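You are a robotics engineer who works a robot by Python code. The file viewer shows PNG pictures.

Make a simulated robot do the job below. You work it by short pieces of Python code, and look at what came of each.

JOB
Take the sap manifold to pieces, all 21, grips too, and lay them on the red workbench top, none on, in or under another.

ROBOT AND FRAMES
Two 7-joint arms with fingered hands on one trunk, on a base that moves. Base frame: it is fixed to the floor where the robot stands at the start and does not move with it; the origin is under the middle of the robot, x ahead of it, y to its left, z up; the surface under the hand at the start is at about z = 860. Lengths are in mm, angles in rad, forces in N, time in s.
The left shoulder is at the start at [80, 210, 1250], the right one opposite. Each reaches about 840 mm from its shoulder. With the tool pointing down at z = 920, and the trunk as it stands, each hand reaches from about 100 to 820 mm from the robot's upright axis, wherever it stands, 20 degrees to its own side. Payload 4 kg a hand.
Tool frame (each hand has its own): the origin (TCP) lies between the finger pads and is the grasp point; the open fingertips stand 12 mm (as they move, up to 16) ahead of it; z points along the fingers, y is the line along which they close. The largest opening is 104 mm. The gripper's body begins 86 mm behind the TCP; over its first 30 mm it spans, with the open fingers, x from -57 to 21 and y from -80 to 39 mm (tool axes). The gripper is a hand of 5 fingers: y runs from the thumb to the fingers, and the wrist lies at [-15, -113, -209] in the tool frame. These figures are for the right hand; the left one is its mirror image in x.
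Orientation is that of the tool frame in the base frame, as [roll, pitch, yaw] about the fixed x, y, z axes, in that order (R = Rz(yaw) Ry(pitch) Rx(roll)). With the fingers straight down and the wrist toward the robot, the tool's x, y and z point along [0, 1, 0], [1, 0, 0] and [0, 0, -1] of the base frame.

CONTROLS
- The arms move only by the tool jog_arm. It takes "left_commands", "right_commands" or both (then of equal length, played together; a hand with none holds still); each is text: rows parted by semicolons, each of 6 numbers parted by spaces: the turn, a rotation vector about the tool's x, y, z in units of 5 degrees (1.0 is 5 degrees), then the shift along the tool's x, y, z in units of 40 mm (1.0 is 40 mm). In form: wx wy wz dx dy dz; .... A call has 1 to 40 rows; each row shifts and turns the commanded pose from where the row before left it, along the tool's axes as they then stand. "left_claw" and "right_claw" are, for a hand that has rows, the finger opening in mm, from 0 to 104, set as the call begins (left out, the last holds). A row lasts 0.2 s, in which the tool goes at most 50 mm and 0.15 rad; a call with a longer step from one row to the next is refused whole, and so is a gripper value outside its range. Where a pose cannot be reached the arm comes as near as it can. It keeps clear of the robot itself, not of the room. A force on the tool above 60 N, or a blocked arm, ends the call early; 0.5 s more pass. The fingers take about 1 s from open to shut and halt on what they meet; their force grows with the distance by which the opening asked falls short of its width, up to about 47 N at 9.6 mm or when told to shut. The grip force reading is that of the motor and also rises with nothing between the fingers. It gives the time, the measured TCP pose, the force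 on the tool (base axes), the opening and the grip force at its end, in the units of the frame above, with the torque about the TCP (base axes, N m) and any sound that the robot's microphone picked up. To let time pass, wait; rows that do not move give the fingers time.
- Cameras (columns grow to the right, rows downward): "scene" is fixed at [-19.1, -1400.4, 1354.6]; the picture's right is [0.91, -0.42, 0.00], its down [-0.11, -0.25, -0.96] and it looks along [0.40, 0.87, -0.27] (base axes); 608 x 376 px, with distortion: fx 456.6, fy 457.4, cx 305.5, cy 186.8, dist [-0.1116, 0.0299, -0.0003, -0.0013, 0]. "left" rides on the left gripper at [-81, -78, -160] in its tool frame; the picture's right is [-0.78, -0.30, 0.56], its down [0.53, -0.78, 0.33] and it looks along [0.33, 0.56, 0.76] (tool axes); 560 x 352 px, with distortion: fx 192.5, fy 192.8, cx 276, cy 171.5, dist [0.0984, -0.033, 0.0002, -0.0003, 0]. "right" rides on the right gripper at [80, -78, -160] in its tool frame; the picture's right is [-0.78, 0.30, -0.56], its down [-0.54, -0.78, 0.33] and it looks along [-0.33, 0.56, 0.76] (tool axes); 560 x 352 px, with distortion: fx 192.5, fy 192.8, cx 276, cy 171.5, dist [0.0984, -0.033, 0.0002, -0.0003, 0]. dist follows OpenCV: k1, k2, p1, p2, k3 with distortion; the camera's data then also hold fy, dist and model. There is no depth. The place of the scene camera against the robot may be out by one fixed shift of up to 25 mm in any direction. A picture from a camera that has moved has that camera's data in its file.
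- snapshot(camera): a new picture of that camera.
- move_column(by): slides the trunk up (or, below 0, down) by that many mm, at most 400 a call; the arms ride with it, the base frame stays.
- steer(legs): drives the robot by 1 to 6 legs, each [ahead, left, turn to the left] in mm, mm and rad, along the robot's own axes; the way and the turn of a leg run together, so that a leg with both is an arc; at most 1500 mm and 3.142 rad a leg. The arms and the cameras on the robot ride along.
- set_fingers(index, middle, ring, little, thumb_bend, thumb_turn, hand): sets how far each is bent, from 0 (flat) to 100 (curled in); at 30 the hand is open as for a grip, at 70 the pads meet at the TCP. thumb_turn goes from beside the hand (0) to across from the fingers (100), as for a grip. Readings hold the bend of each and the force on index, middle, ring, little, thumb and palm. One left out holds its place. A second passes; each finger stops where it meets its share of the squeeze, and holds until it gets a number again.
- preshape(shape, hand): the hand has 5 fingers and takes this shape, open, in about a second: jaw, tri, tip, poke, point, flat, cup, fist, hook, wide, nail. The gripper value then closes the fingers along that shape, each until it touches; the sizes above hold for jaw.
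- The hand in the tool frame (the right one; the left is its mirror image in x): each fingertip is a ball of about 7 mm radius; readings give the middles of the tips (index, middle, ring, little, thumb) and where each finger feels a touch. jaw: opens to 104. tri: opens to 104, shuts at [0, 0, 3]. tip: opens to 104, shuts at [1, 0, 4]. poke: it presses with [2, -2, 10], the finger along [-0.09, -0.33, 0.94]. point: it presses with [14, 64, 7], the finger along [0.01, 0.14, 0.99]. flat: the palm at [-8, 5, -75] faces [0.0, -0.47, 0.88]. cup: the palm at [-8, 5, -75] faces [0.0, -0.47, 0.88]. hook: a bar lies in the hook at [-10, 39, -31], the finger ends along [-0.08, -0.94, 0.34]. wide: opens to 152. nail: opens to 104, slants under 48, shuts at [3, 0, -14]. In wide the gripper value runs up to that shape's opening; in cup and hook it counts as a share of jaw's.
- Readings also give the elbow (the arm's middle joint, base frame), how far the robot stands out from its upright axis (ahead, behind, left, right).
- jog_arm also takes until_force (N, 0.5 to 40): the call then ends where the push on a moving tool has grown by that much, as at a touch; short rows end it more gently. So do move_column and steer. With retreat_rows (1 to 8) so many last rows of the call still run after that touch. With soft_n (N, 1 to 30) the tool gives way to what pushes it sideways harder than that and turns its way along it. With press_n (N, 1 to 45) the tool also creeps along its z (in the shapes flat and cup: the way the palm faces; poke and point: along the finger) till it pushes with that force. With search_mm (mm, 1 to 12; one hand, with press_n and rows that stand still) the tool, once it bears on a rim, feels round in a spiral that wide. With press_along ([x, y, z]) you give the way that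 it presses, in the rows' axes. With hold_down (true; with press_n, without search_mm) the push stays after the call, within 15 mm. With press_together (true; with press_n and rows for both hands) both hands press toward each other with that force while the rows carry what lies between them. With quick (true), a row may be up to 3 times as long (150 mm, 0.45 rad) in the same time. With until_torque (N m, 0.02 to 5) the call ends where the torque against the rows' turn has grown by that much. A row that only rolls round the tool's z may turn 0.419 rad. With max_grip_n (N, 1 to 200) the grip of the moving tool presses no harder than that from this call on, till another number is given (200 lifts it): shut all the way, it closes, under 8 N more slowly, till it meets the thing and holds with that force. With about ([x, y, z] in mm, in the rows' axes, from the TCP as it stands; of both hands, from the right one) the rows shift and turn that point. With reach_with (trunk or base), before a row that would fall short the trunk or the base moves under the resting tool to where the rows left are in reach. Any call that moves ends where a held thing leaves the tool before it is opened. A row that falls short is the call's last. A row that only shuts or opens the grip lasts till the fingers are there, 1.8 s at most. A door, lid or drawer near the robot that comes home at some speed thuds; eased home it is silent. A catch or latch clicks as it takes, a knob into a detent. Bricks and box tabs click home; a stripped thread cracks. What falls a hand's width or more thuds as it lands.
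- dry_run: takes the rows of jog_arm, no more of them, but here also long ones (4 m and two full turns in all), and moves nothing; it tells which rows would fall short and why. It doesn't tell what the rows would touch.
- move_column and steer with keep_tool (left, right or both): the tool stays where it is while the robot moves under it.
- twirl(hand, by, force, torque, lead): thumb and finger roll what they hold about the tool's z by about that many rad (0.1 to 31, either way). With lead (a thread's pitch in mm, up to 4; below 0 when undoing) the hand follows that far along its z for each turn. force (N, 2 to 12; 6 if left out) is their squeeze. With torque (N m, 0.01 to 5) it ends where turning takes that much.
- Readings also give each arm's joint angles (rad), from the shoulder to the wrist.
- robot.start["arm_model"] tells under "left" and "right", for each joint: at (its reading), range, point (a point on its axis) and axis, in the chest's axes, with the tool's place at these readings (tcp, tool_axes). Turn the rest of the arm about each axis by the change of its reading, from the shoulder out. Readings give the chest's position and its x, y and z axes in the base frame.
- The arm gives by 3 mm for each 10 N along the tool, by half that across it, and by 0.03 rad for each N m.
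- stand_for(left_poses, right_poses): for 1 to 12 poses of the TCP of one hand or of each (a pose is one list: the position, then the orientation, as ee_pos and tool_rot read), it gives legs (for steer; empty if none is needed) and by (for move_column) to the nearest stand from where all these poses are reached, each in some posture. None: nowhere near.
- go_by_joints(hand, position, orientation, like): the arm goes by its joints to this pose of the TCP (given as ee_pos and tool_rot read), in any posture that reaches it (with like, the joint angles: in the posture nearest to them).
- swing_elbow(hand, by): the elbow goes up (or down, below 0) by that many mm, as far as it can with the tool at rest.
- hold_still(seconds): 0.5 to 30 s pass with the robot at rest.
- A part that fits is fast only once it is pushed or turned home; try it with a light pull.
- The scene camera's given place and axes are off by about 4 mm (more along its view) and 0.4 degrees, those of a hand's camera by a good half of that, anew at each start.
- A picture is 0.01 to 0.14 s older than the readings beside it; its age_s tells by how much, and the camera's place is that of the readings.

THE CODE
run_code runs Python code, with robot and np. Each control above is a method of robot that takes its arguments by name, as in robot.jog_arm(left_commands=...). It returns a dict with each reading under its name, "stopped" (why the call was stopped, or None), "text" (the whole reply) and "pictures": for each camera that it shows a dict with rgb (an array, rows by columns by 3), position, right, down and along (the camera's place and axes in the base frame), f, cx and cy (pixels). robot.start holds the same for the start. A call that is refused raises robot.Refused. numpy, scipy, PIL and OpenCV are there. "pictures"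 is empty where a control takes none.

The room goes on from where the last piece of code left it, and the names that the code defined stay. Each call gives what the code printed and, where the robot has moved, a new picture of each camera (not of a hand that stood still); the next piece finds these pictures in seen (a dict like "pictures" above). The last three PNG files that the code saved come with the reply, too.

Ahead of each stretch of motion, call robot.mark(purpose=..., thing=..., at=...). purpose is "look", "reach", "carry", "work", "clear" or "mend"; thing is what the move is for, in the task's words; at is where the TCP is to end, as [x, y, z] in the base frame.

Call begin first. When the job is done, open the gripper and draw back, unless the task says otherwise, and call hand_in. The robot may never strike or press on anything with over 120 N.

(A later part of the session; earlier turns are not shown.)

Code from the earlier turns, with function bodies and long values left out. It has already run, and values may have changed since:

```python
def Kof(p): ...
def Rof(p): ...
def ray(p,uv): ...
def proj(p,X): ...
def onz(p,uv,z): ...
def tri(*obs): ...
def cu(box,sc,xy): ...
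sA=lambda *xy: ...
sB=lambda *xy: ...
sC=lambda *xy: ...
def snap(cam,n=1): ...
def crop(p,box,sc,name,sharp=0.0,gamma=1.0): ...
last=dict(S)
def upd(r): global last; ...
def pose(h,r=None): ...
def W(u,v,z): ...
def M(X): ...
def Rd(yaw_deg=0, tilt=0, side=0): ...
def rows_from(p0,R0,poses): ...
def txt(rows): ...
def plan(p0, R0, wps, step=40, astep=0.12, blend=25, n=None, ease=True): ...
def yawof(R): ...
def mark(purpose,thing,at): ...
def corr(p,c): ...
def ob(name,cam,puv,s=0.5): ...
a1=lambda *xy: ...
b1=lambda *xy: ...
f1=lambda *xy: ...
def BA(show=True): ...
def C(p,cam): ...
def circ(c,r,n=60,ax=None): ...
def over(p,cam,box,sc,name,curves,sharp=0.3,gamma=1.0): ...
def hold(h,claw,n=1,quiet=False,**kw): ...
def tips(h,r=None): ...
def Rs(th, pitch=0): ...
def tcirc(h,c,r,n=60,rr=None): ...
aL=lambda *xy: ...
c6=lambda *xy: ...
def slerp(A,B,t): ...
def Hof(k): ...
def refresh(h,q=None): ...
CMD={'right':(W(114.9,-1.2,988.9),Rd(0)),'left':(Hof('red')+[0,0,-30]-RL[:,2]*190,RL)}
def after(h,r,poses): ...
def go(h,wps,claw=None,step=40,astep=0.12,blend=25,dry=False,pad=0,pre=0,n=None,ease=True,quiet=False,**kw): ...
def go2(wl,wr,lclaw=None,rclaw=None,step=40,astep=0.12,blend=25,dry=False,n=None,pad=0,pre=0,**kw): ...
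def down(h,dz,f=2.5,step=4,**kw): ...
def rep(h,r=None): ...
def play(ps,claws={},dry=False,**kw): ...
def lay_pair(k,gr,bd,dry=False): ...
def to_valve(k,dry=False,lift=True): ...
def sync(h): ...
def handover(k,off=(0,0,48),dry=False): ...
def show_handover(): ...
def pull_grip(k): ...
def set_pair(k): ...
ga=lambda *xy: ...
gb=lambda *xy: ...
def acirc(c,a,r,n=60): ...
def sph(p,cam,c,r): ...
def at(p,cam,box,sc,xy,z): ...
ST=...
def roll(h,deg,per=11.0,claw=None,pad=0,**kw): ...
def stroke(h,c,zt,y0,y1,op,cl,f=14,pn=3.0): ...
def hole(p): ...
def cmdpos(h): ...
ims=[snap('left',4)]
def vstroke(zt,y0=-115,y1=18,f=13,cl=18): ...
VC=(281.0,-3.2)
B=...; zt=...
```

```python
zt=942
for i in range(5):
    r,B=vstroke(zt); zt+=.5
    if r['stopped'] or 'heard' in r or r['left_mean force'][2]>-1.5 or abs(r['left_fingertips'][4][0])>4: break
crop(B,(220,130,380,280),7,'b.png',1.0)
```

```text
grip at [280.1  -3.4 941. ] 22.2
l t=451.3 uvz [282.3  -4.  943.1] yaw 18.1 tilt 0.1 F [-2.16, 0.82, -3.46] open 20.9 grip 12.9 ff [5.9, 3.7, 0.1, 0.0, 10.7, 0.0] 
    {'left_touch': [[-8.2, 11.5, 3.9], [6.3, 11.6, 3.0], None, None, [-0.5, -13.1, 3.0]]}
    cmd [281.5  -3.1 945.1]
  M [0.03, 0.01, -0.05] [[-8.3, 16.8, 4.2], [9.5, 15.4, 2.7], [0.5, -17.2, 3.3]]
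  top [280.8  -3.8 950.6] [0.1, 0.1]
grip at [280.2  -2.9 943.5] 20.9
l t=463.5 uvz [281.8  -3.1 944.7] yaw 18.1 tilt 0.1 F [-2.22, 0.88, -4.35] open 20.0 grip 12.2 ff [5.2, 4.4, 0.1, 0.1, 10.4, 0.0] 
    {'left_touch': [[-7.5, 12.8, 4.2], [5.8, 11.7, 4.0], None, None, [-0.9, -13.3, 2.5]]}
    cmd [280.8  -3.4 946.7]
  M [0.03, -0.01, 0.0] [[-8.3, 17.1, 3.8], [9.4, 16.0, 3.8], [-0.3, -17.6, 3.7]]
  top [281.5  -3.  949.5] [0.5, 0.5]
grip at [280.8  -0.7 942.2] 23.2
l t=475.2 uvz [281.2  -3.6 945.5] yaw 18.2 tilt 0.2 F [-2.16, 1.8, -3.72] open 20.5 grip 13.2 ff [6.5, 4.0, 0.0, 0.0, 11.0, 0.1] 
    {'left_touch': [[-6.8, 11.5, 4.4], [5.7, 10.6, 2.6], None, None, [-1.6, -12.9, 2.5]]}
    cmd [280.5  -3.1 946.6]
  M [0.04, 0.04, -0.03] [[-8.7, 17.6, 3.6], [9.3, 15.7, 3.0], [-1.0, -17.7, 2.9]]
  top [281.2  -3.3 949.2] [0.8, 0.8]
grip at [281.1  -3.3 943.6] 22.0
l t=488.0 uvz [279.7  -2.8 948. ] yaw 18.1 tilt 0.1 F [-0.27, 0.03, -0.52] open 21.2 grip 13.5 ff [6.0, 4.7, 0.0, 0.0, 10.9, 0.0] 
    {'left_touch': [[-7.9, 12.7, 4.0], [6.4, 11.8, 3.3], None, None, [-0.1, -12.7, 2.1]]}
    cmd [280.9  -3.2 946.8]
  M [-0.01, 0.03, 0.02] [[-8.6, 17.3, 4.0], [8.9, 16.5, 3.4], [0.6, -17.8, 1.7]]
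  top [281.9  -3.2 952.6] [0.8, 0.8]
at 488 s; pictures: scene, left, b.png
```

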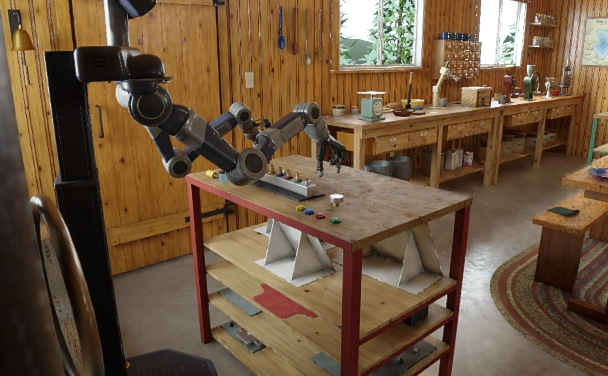

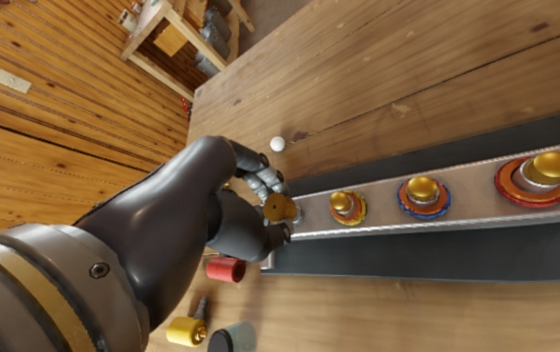

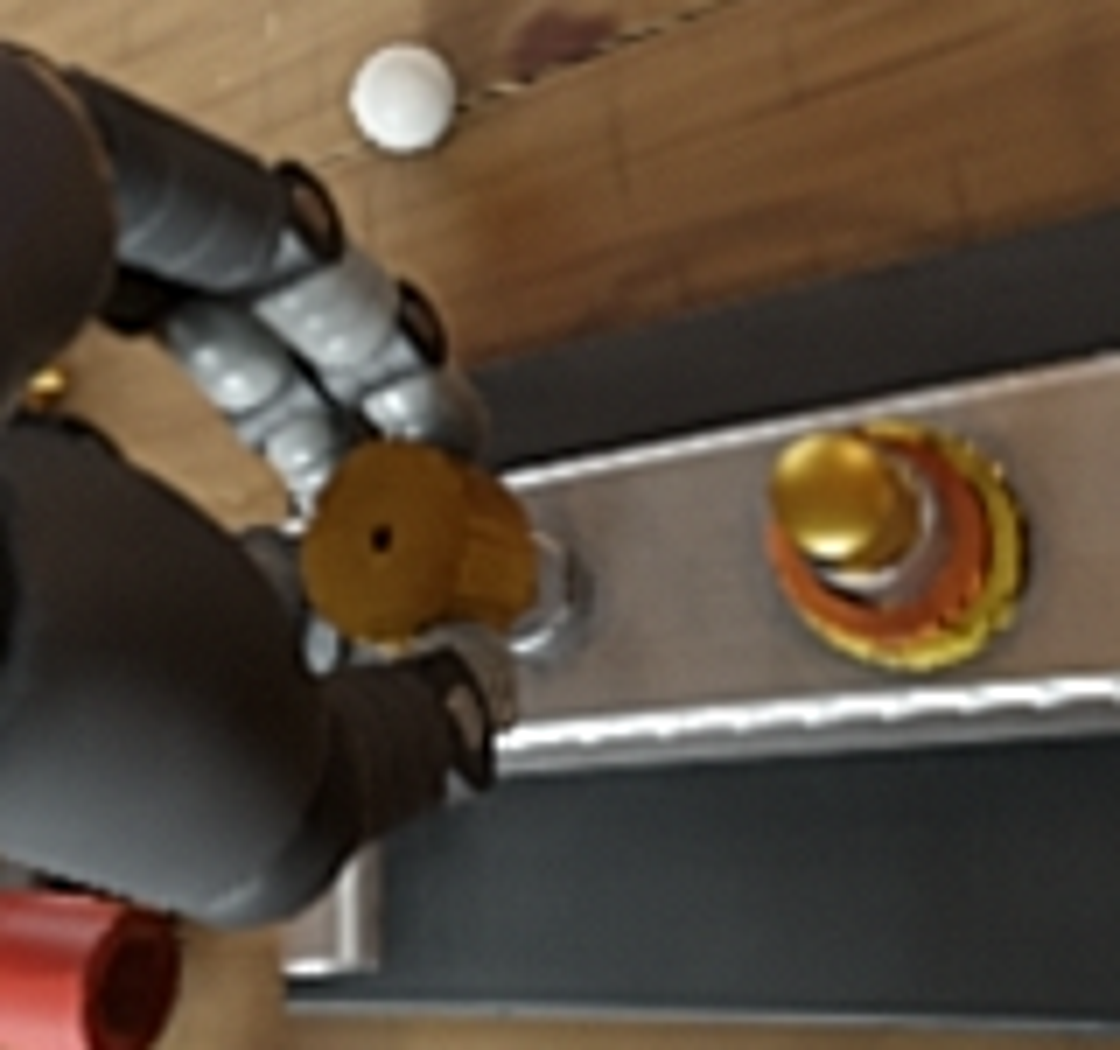

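```python
mark('carry','vent screw',W(335,-130,890))
p,R=CMD['left']
r=go('left',[(p+[0,0,40],None)],step=5,ease=False,until_force=4)
B=snap('left',4); refresh('left',B); crop(B,(220,130,380,280),7,'b.png',1.0)
Sb=snap('scene',8); crop(Sb,(235,125,300,190),15,'a.png',.6)
```

```text
l t=490.5 uvz [281.3  -3.5 987.9] yaw 18.0 tilt 0.2 F [-0.1, -0.1, -1.0] open 21.5 grip 13.4 ff [6.5, 4.8, 0.0, 0.0, 10.7, 0.0] 
    {'left_touch': [[-7.5, 11.7, 4.5], [6.1, 10.9, 3.0], None, None, [-1.5, -12.7, 2.1]]}
    cmd [280.9  -3.2 986.8]
at 491 s; pictures: scene, left, b.png, a.png
```

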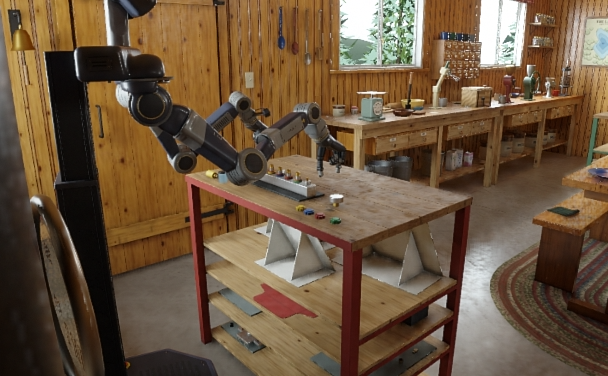

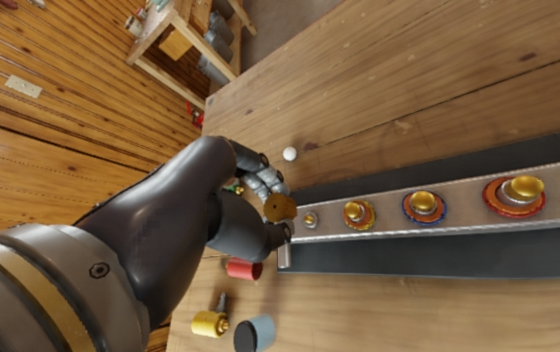

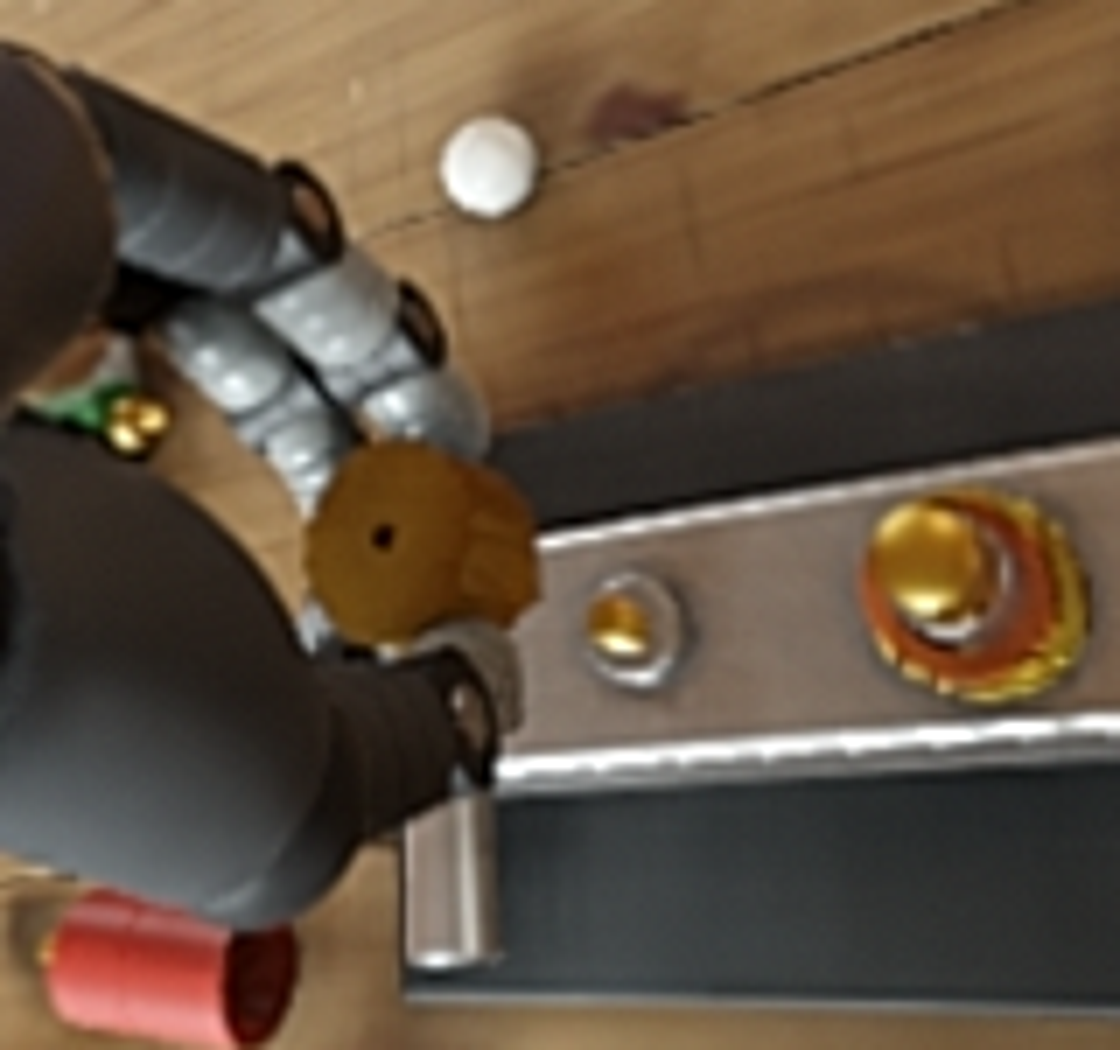

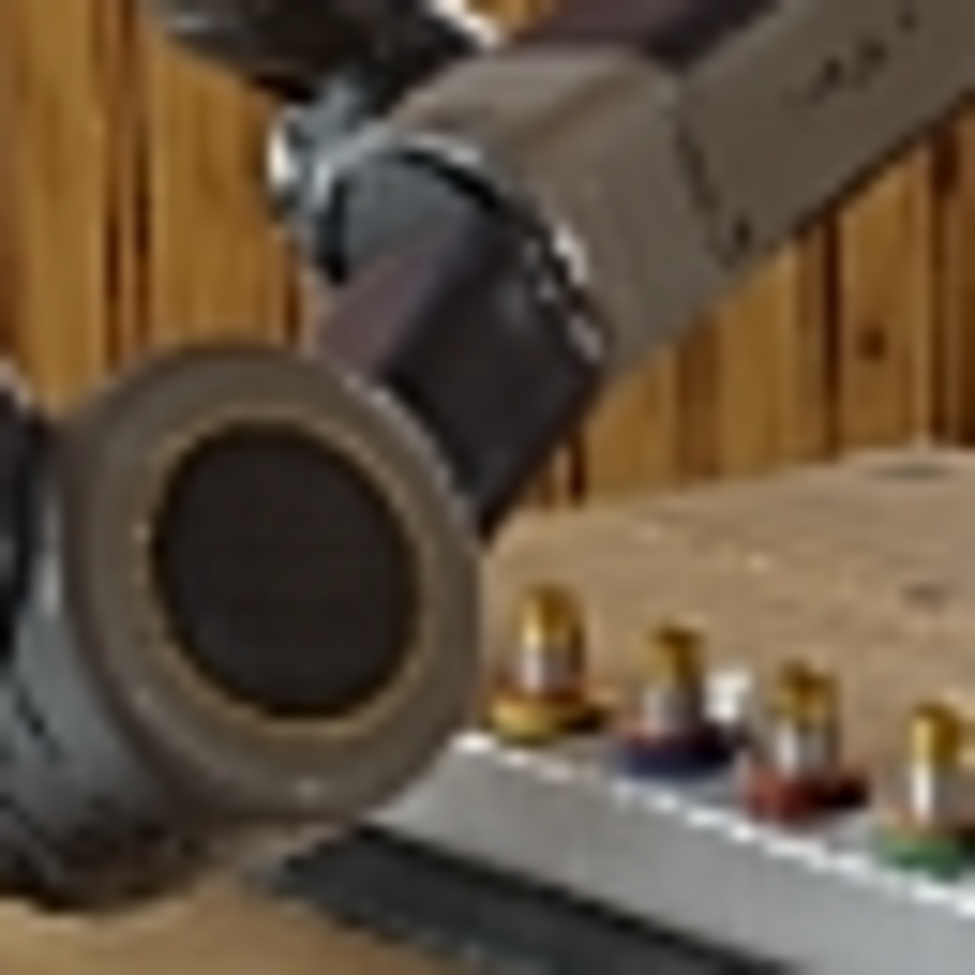

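```python
ST.update({'green':(56.3,-7),'red':(112.3,-5.6),'blue':(168.5,-4.4),'yel':(224.8,-3.4)})
CMD['right']=(cmdpos('right'),pose('right')[1]); CMD['left']=(cmdpos('left'),pose('left')[1])
wl=[(W(320,-90,985),Rd(5)),(W(338,-122,950),Rd(0)),(W(338,-122,896),Rd(0))]
wr=[(W(10,-7,985),Rd(0)),(W(*ST['green'],980),Rd(0)),(W(*ST['green'],962),Rd(0))]
r=go2(wl,wr,dry=True)
if 'every row is in reach' in r['text']:
    mark('carry','vent screw',W(338,-122,885))
    r=go2(wl,wr,rclaw=30,step=30)
    r=down('left',18,f=2,step=2.5)
    if 'changed by' in str(r['stopped']):
        mark('clear','vent screw',CMD['left'][0]+[0,0,60]); r=hold('left',42,n=2)
B=snap('left',3); crop(B,(220,130,380,280),6,'b.png',1.0)
A=snap('right',4); refresh('right',A); rep('right'); pr=pose('right')[0]
cv=[(circ(np.r_[pr[:2],943],7),'cyan')]
for k in('green','red','blue'):
    u,v=ST[k]; cv+=[(circ(W(u,v,910),16.3),'white'),(circ(W(u,v,943),7),'red')]
over(A,'right',(100,110,310,270),6.5,'a.png',cv)
```

```text
6 every row is in reach
left fingertips at the last pose, as now bent (base frame): [[450.0, 336.0, 893.0], [444.0, 353.0, 894.0], [421.0, 363.0, 963.0], [417.0, 374.0, 967.0], [414.0, 335.0, 895.0]]
right fingertips at the last pose, as now bent (base frame): [[655.0, 111.0, 958.0], [617.0, 91.0, 1009.0], [619.0, 74.0, 1017.0], [621.0, 63.0, 1024.0], [581.0, 90.0, 959.0]]
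l t=492.5 uvz [ 339.2 -122.1  897.3] yaw 0.2 tilt 0.2 F [-0.4, -0.4, -0.6] open 21.5 grip 12.7 ff [6.6, 4.7, 0.1, 0.0, 10.6, 0.1] 
    {'left_touch': [[-8.1, 12.5, 3.7], [5.2, 12.5, 2.6], None, None, [-0.6, -13.3, 2.0]]}
    cmd [ 338. -122.  896.]
r t=492.5 uvz [ 56.2  -7.6 964.5] yaw -0.1 tilt 0.1 F [-0.2, 0.3, -1.1] open 30.4 grip 0.0 ff [0.1, 0.1, 0.0, 0.0, 0.0, 0.0] 
    cmd [ 56.3  -7.  962. ]
l t=494.6 uvz [ 339.6 -121.9  882.9] yaw 0.2 tilt 0.2 F [-0.1, -0.1, 0.5] open 21.6 grip 13.1 ff [6.6, 4.9, 0.0, 0.1, 11.0, 0.0] STOP: stopped in row 8 (left hand): the force on the tool changed by as much as was asked; the commanded pose now li
    {'left_touch': [[-7.2, 12.0, 3.5], [5.6, 12.0, 2.7], None, None, [-1.0, -13.7, 1.9]]}
    cmd [ 338.  -122.   882.9]
l t=496.4 uvz [ 339.4 -121.9  882.9] yaw 0.2 tilt 0.2 F [-0.03, 0.24, 0.23] open 42.3 grip 0.0 ff [0.0, 0.0, 0.0, 0.0, 0.1, 0.1] 
r t=496.4 uvz [ 55.2  -7.5 963.7] yaw -0.1 tilt 0.1 F [-1.0, 0.7, 0.0] open 30.4 grip 0.0 ff [0.1, 0.1, 0.1, 0.0, 0.0, 0.0]
at 496 s; pictures: scene, right, left, b.png, a.png
```

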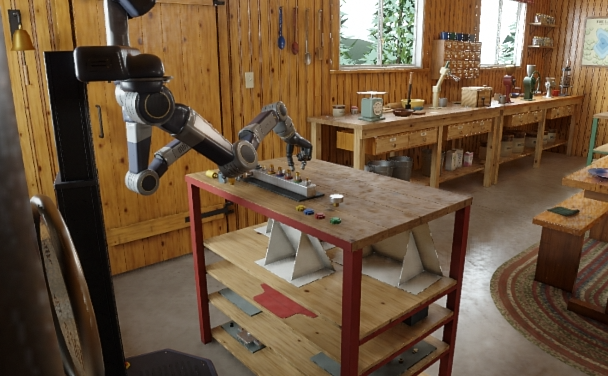

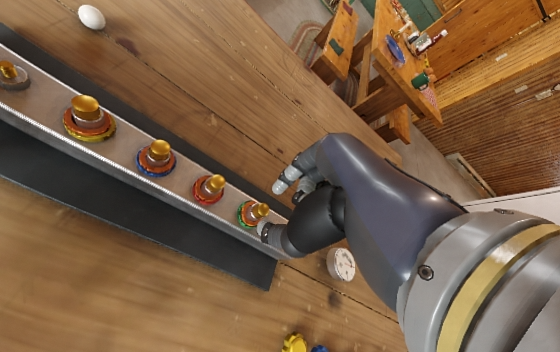

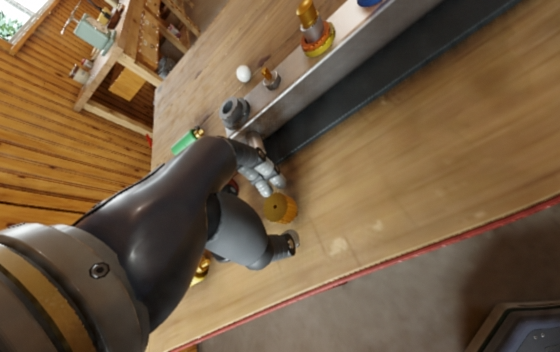

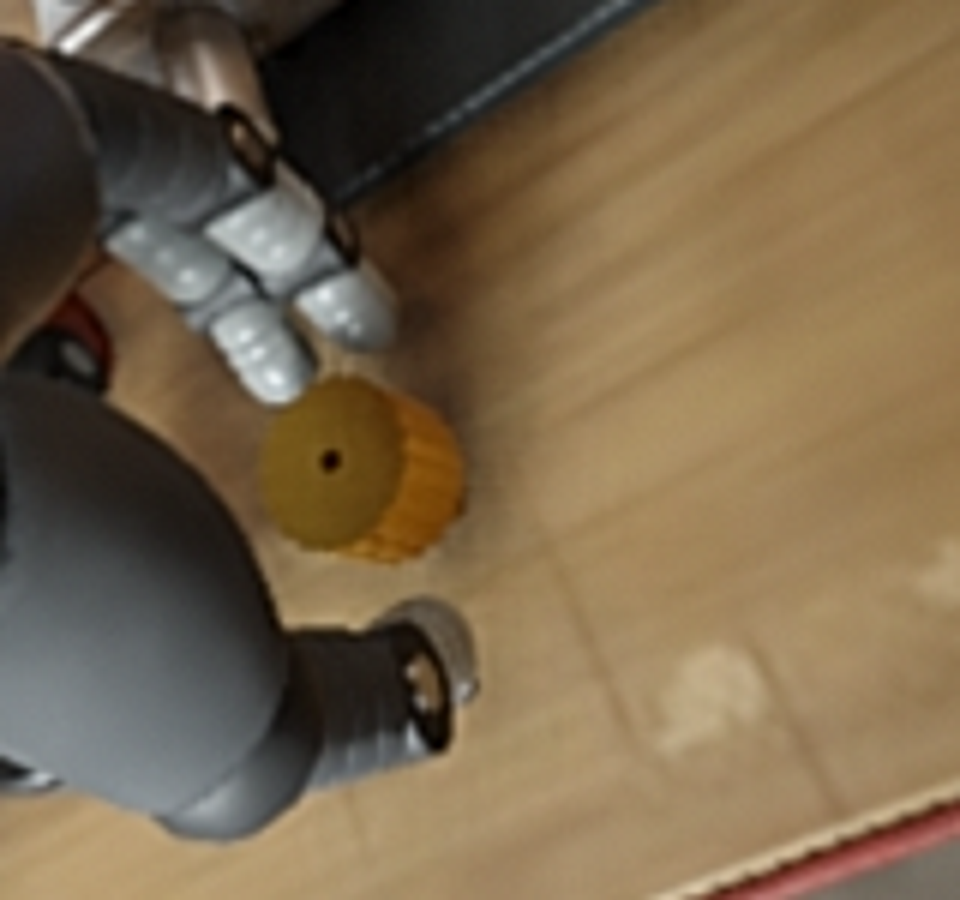

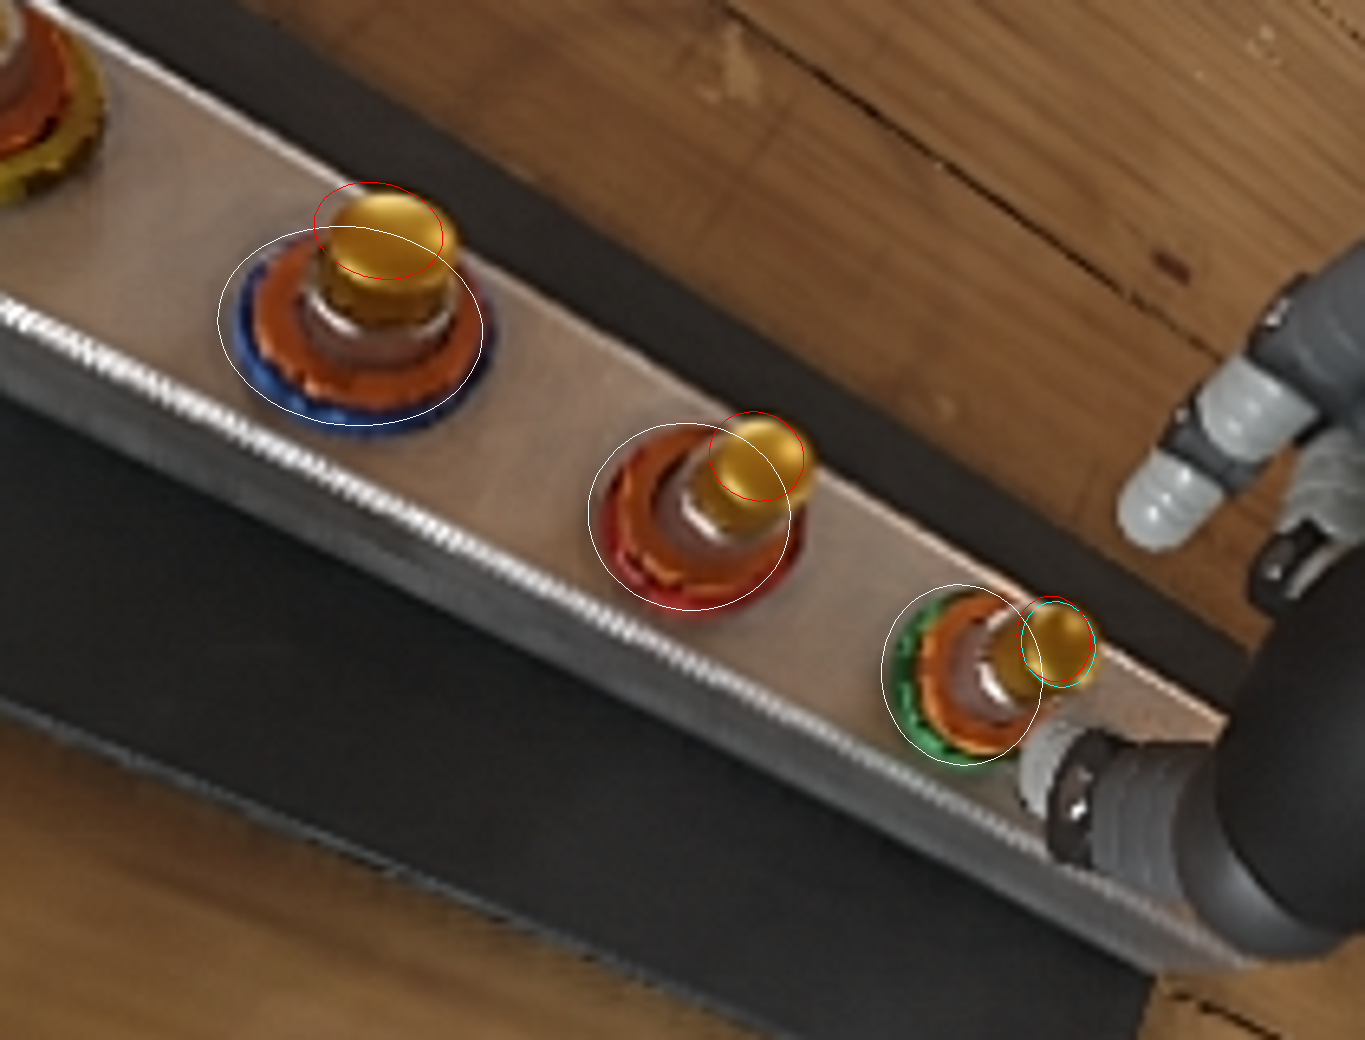

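```python
print(rep('left'),rep('right'))
ps=snap('scene',3); pr=snap('right',3); pl=snap('left',3)
from PIL import Image
Image.fromarray(np.asarray(ps['rgb']).astype(np.uint8)).resize((1216,752),Image.LANCZOS).save('s.png')
Image.fromarray(np.asarray(pr['rgb']).astype(np.uint8)).resize((1400,880),Image.LANCZOS).save('r.png')
Image.fromarray(np.asarray(pl['rgb']).astype(np.uint8)).resize((1400,880),Image.LANCZOS).save('l.png')
```

```text
l t=496.4 uvz [ 339.4 -121.9  882.9] yaw 0.2 tilt 0.2 F [0.3, 0.4, -0.2] open 42.3 grip 0.0 ff [0.0, 0.0, 0.0, 0.0, 0.1, 0.1] 
r t=496.4 uvz [ 55.2  -7.5 963.7] yaw -0.1 tilt 0.1 F [-1.0, 0.7, 0.0] open 30.4 grip 0.0 ff [0.1, 0.1, 0.1, 0.0, 0.0, 0.0] 
None None
at 496 s; pictures: s.png, r.png, l.png
```

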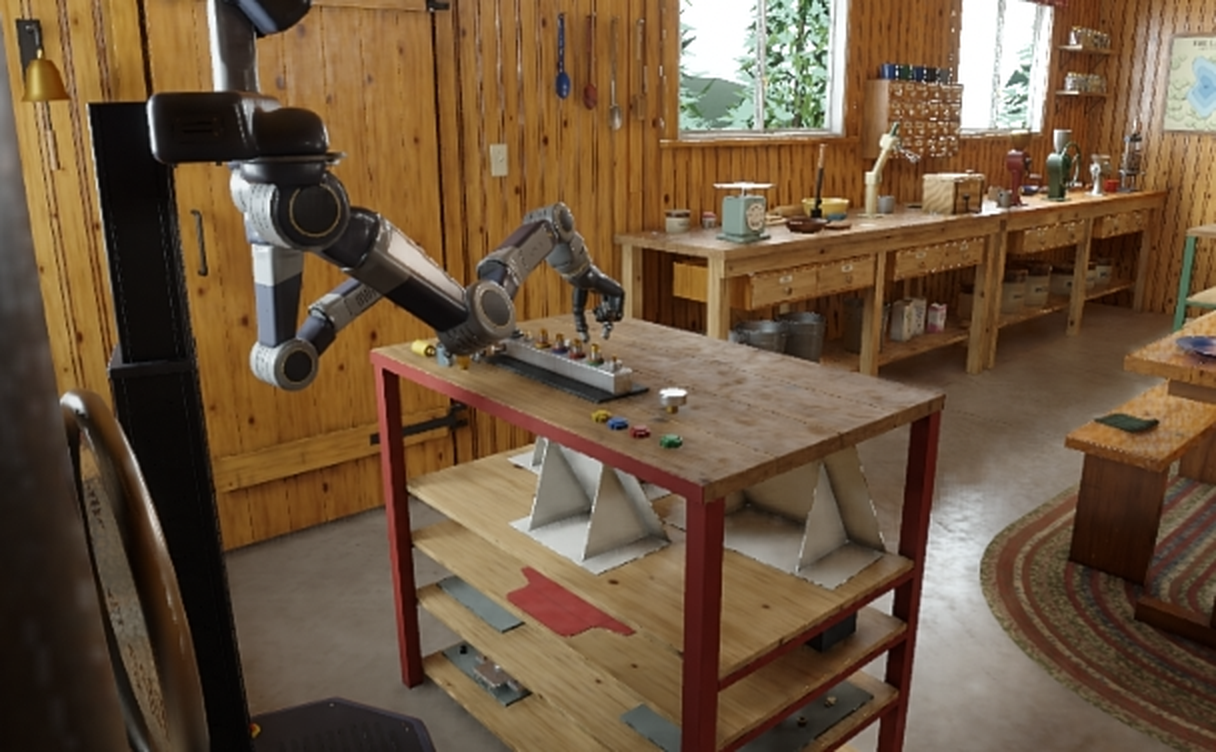

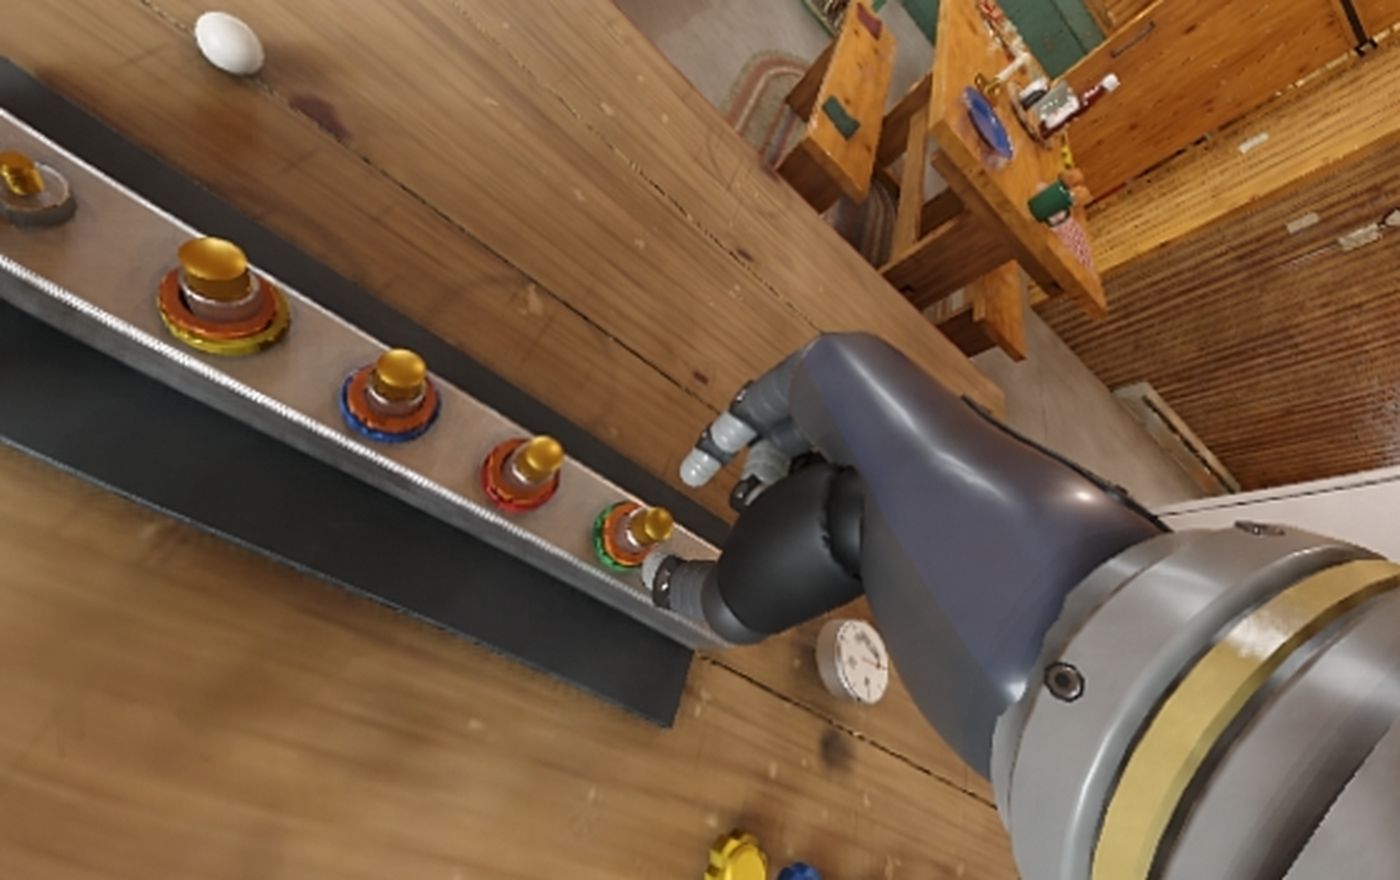

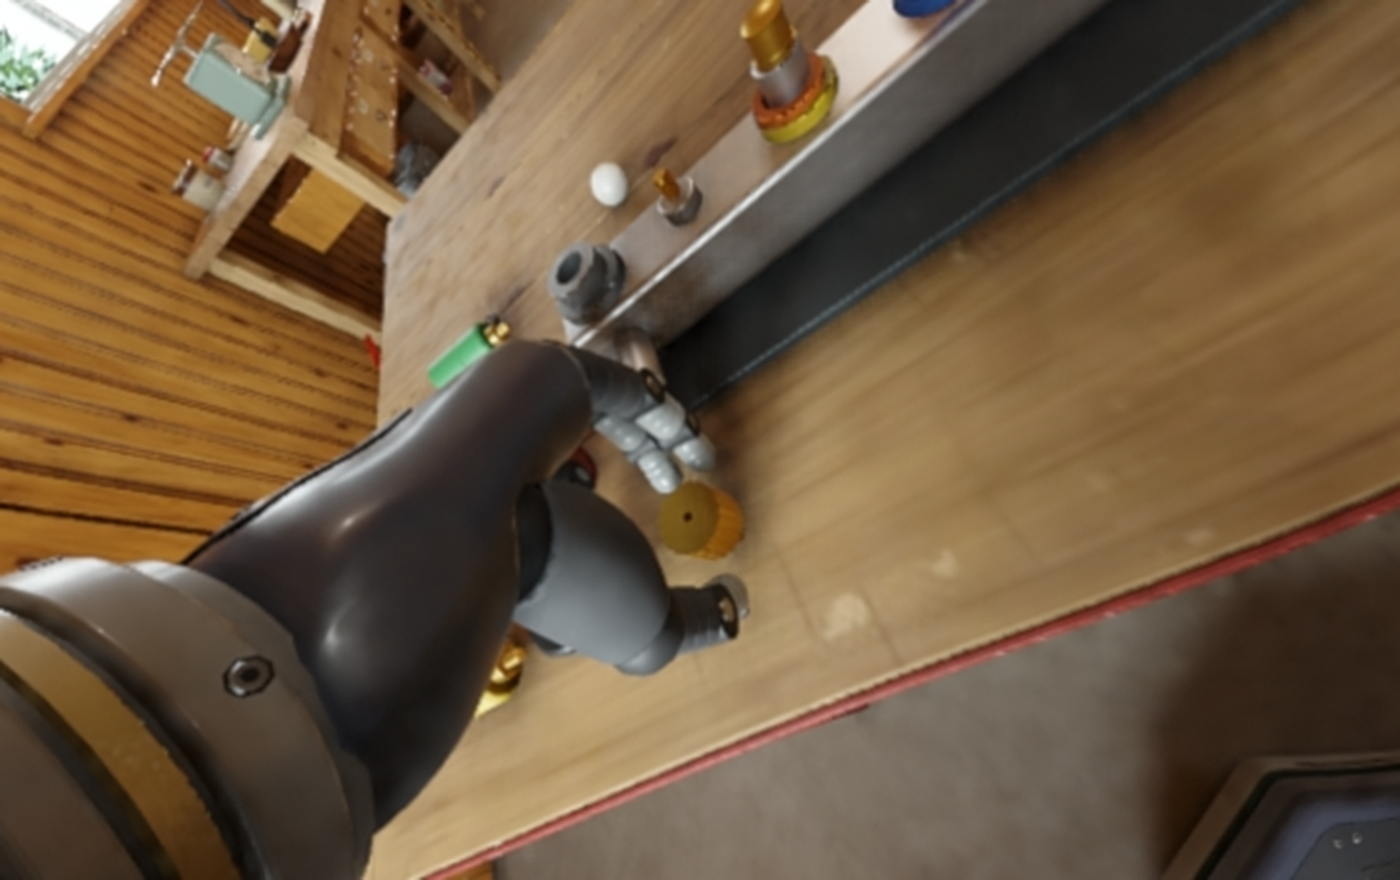

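```python
print(M(cmdpos('right')), M(cmdpos('left')))
mark('reach','green port insert',W(56.3,-7,940))
r=go2([(W(338,-122,985),Rd(0))],[(W(56.3,-7,940),Rd(0))],step=20)
print(tips('right'))
pr=snap('right',3)
g=W(55.2,-7.5,943)
over(pr,'right',(210,150,330,260),8,'r.png',[(circ(W(55.2,-7.5,943),7),'cyan'),(circ(W(55.2,-7.5,930),8.5),'lime')])
```

```text
[ 55.3  -7.5 963.9] [ 338.3 -121.8  882.3]
l t=498.2 uvz [ 338.  -123.3  984.3] yaw 0.2 tilt 0.2 F [0.0, 0.4, -0.6] open 42.4 grip 0.0 ff [0.0, 0.1, 0.0, 0.0, 0.0, 0.0] 
    cmd [ 338. -122.  985.]
r t=498.2 uvz [ 56.4  -8.1 940.6] yaw -0.1 tilt 0.2 F [0.2, 0.7, -0.7] open 30.4 grip 0.0 ff [0.1, 0.0, 0.0, 0.0, 0.0, 0.0] 
    cmd [ 56.3  -7.  940. ]
[[  56.9   13.8  937.1]
 [  47.6  -12.5  986.8]
 [  31.9  -15.7  995.8]
 [  19.7  -15.7 1002.4]
 [  57.   -31.2  937.5]]
at 498 s; pictures: scene, right, left, r.png
```

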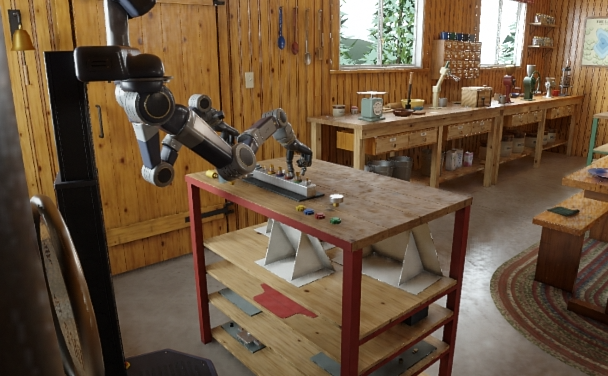

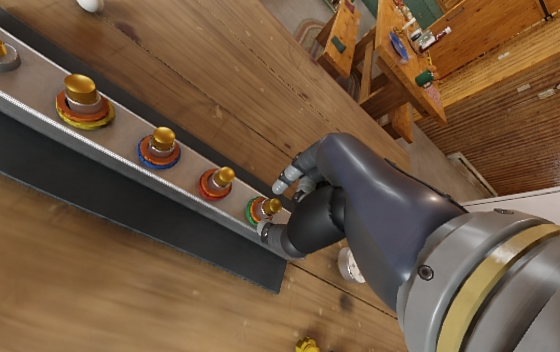

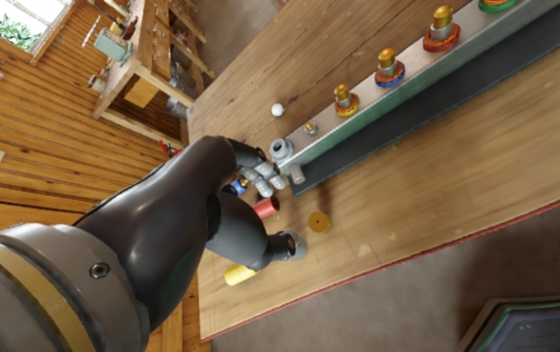

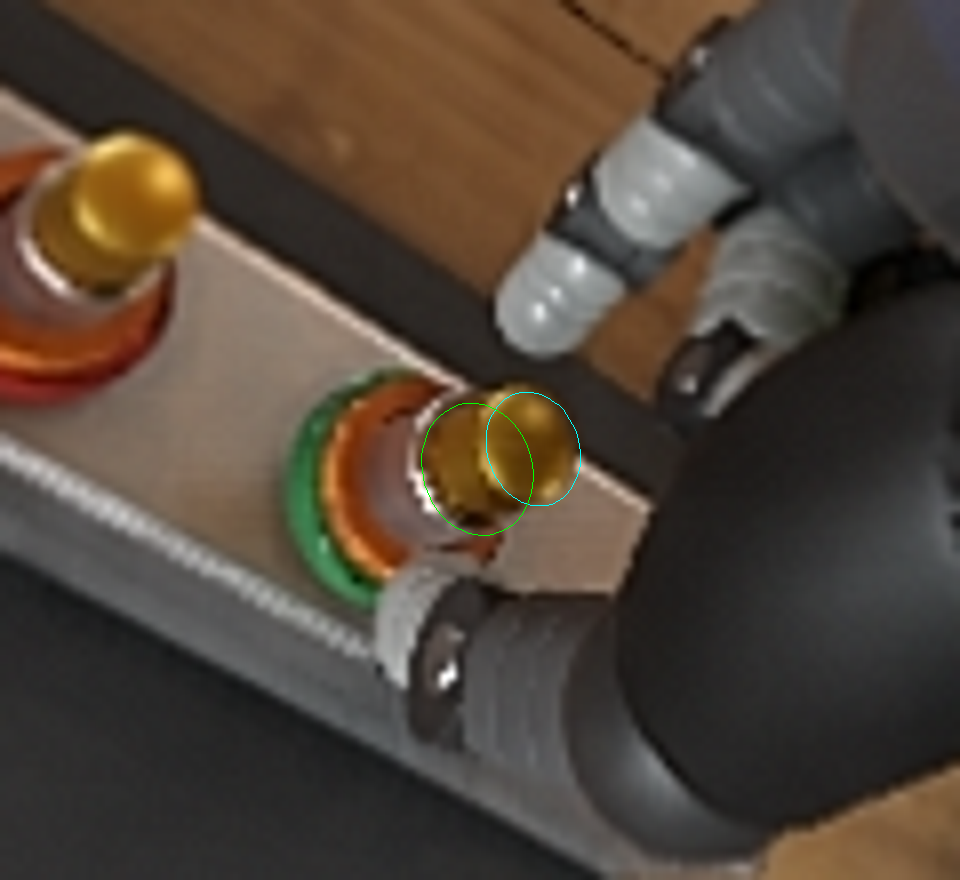

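```python
r=hold('right',7,n=3,max_grip_n=7)
print(tips('right'), last['right_finger touches'] if 'right_finger touches' in last else [k for k in last if k.startswith('right')])
pr=snap('right',2); crop(pr,(210,150,330,260),8,'r.png',0.3,1.0)
```

```text
r t=500.1 uvz [ 56.3  -8.  940.9] yaw -0.1 tilt 0.1 F [0.05, -0.01, 0.21] open 11.9 grip 7.4 ff [6.1, 0.0, 0.1, 0.0, 6.1, 0.0] 
    {'right_touch': [[0.3, 7.7, 3.8], None, None, None, [0.2, -8.8, 3.1]]}
[[  58.     2.6  936.4]
 [  48.1  -11.4  995.8]
 [  31.2  -14.4 1003.4]
 [  19.8  -15.2 1009.1]
 [  55.9  -22.6  937.4]] ['right_ee_pos', 'right_tool_rot', 'right_contact_force', 'right_moment', 'right_opening', 'right_grip_force', 'right_shape', 'right_bend', 'right_finger forces', 'right_fingertips', 'right_joint angles', 'right_elbow', "right joints allow a turn about the tool's z of", 'right_mean force', 'right_touch']
at 500 s; pictures: scene, right, r.png
```

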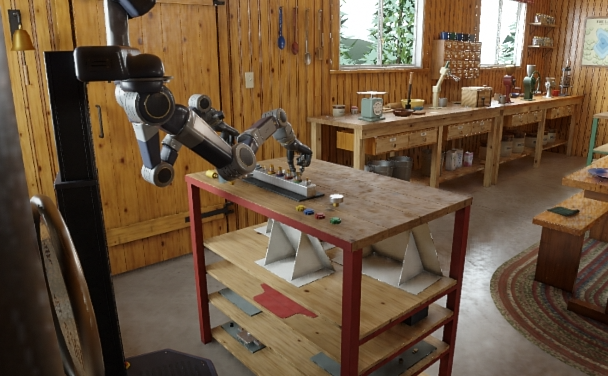

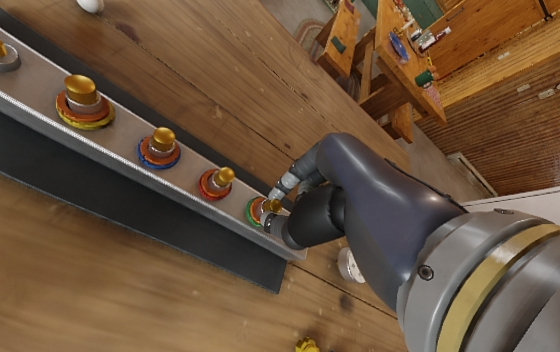

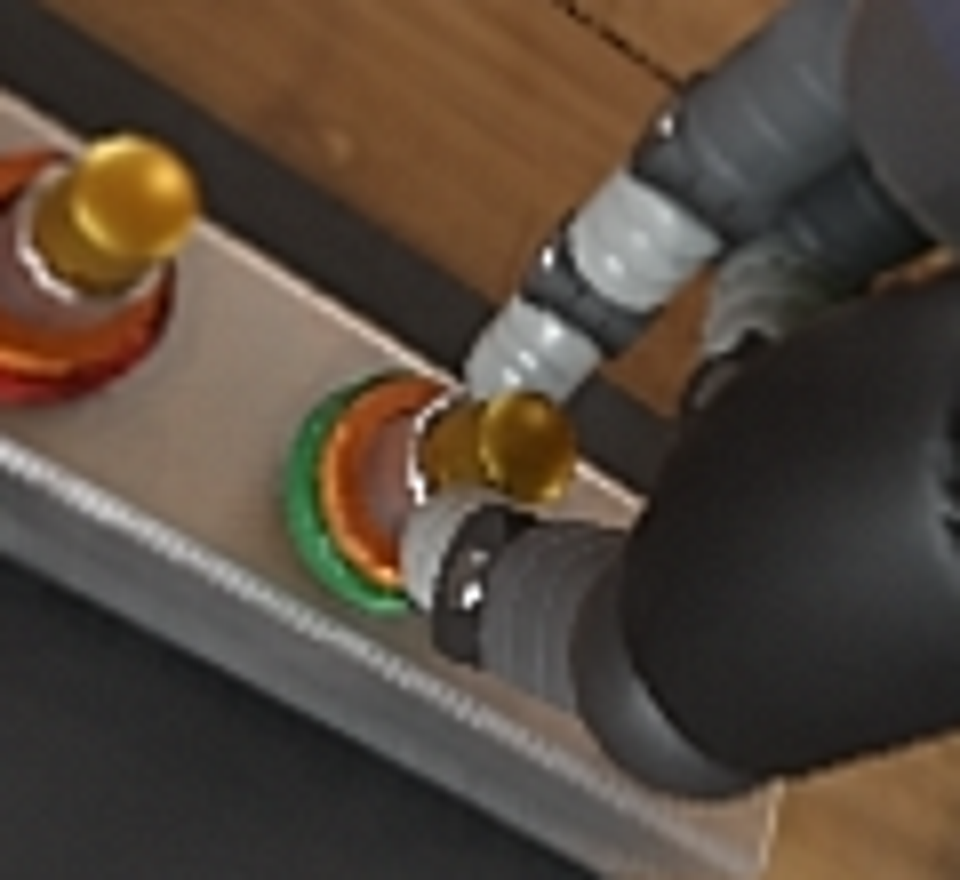

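```python
mark('carry','green port insert',W(56.3,-7,975))
r=go('right',[(W(56.3,-7,975),Rd(0))],step=5,ease=False,until_force=4)
pr=snap('right',3); crop(pr,(210,150,330,270),8,'r.png',0.3,1.0)
ps=snap('scene',3); crop(ps,(250,130,350,210),10,'s.png',0.3,1.0)
```

```text
r t=502.1 uvz [ 56.5  -8.6 977.3] yaw -0.1 tilt 0.1 F [0.1, 0.5, -0.3] open 11.9 grip 7.0 ff [6.2, 0.1, 0.0, 0.0, 6.3, 0.0] 
    {'right_touch': [[-0.1, 6.4, 3.8], None, None, None, [0.3, -7.9, 2.6]]}
    cmd [ 56.3  -7.  975. ]
at 502 s; pictures: scene, right, r.png, s.png
```

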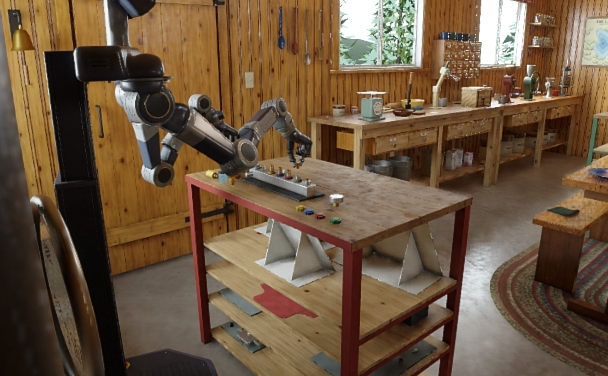

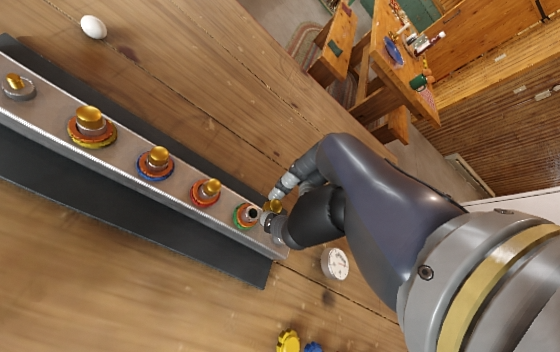

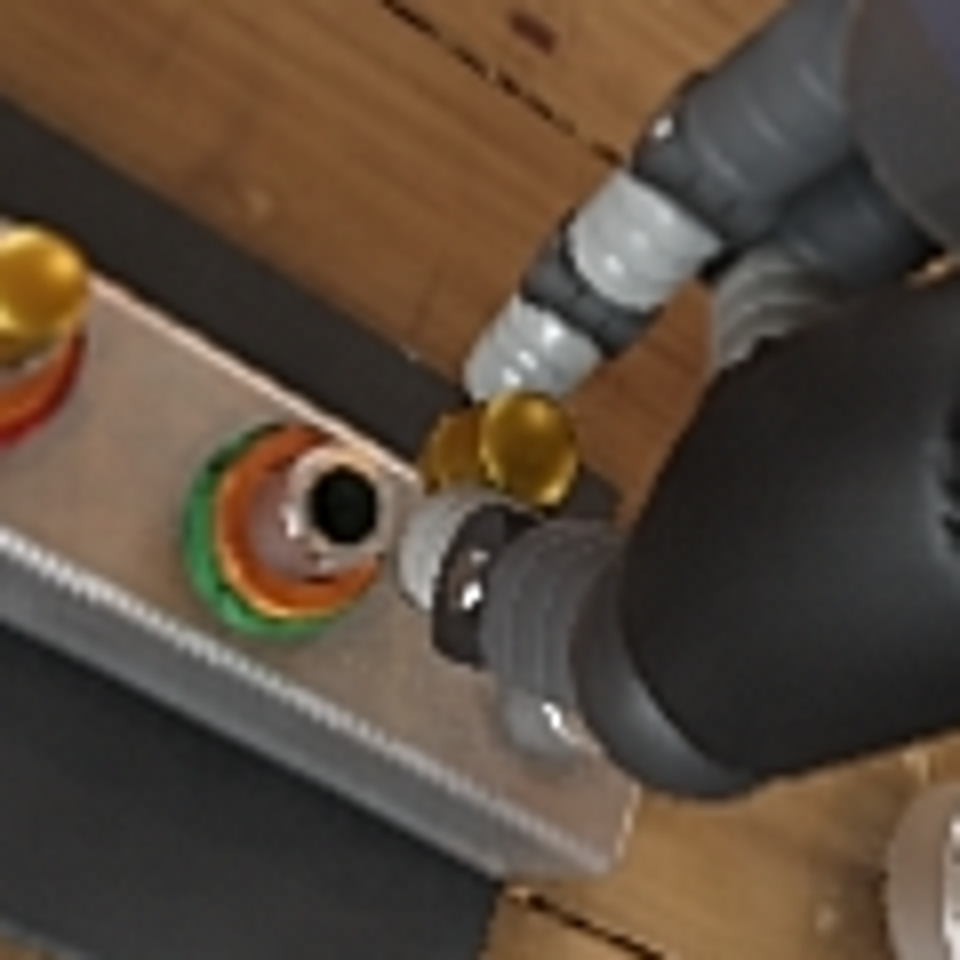

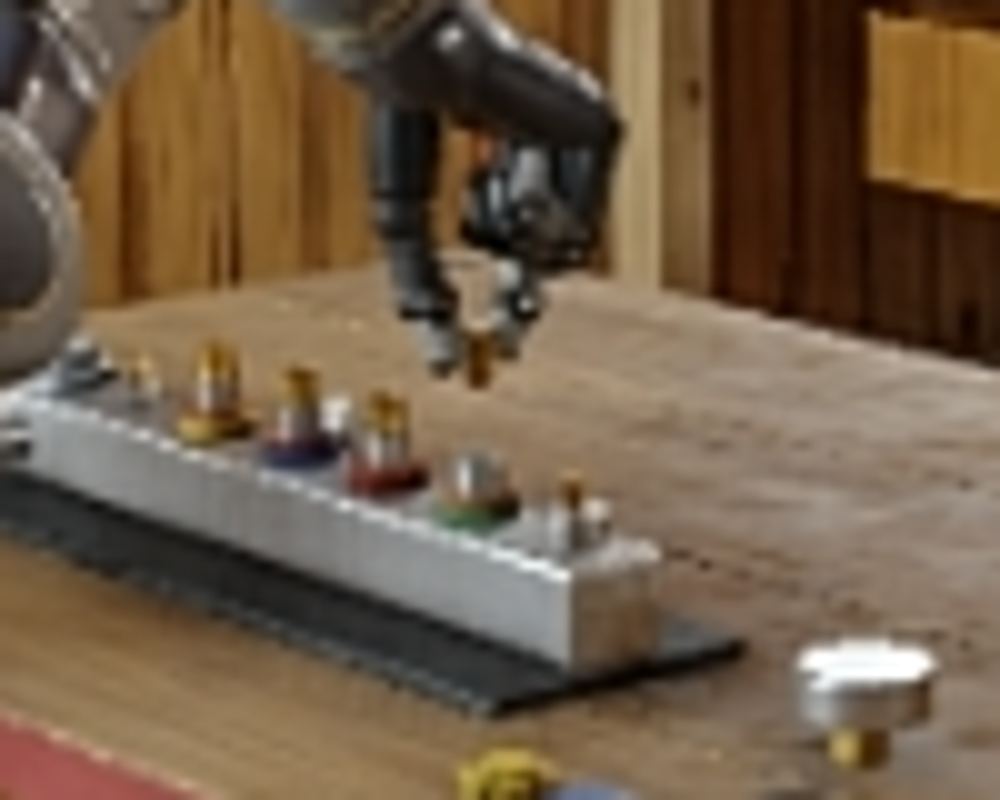

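```python
r=go('right',[(W(223.5,-3.6,975),Rd(0)),(W(223.5,-3.6,905),Rd(0))],dry=True)
mark('carry','green port insert',W(-30,-120,878))
r=go('right',[(W(25,-65,968),Rd(0)),(W(-30,-120,920),Rd(0)),(W(-30,-120,889),Rd(0))],step=25)
r=down('right',16,f=1.5,step=2)
pr=snap('right',3); crop(pr,(210,150,330,270),8,'r.png',0.3,1.0)
ps=snap('scene',3); crop(ps,(250,150,350,230),10,'s.png',0.3,1.0)
```

```text
7 every row is in reach
right fingertips at the last pose, as now bent (base frame): [[586.0, 265.0, 902.0], [576.0, 253.0, 965.0], [578.0, 236.0, 971.0], [580.0, 224.0, 976.0], [563.0, 257.0, 903.0]]
r t=504.3 uvz [ -31.2 -122.6  890.5] yaw -0.1 tilt 0.1 F [0.0, 0.0, -0.8] open 11.5 grip 7.2 ff [6.2, 0.1, 0.0, 0.1, 6.3, 0.0] 
    {'right_touch': [[0.1, 7.1, 4.0], None, None, None, [-0.3, -7.9, 3.3]]}
    cmd [ -30. -120.  889.]
r t=506.6 uvz [ -29.4 -122.6  877.3] yaw -0.1 tilt 0.1 F [0.8, -0.3, -0.7] open 12.2 grip 7.2 ff [6.2, 0.1, 0.0, 0.0, 6.2, 0.0] STOP: stopped in row 8 (right hand): the force on the tool changed by as much as was asked; the commanded pose now l
    {'right_touch': [[-0.3, 7.2, 3.6], None, None, None, [-0.3, -8.0, 2.7]]}
    cmd [ -30.  -120.   877.3]
at 507 s; pictures: scene, right, r.png, s.png
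```

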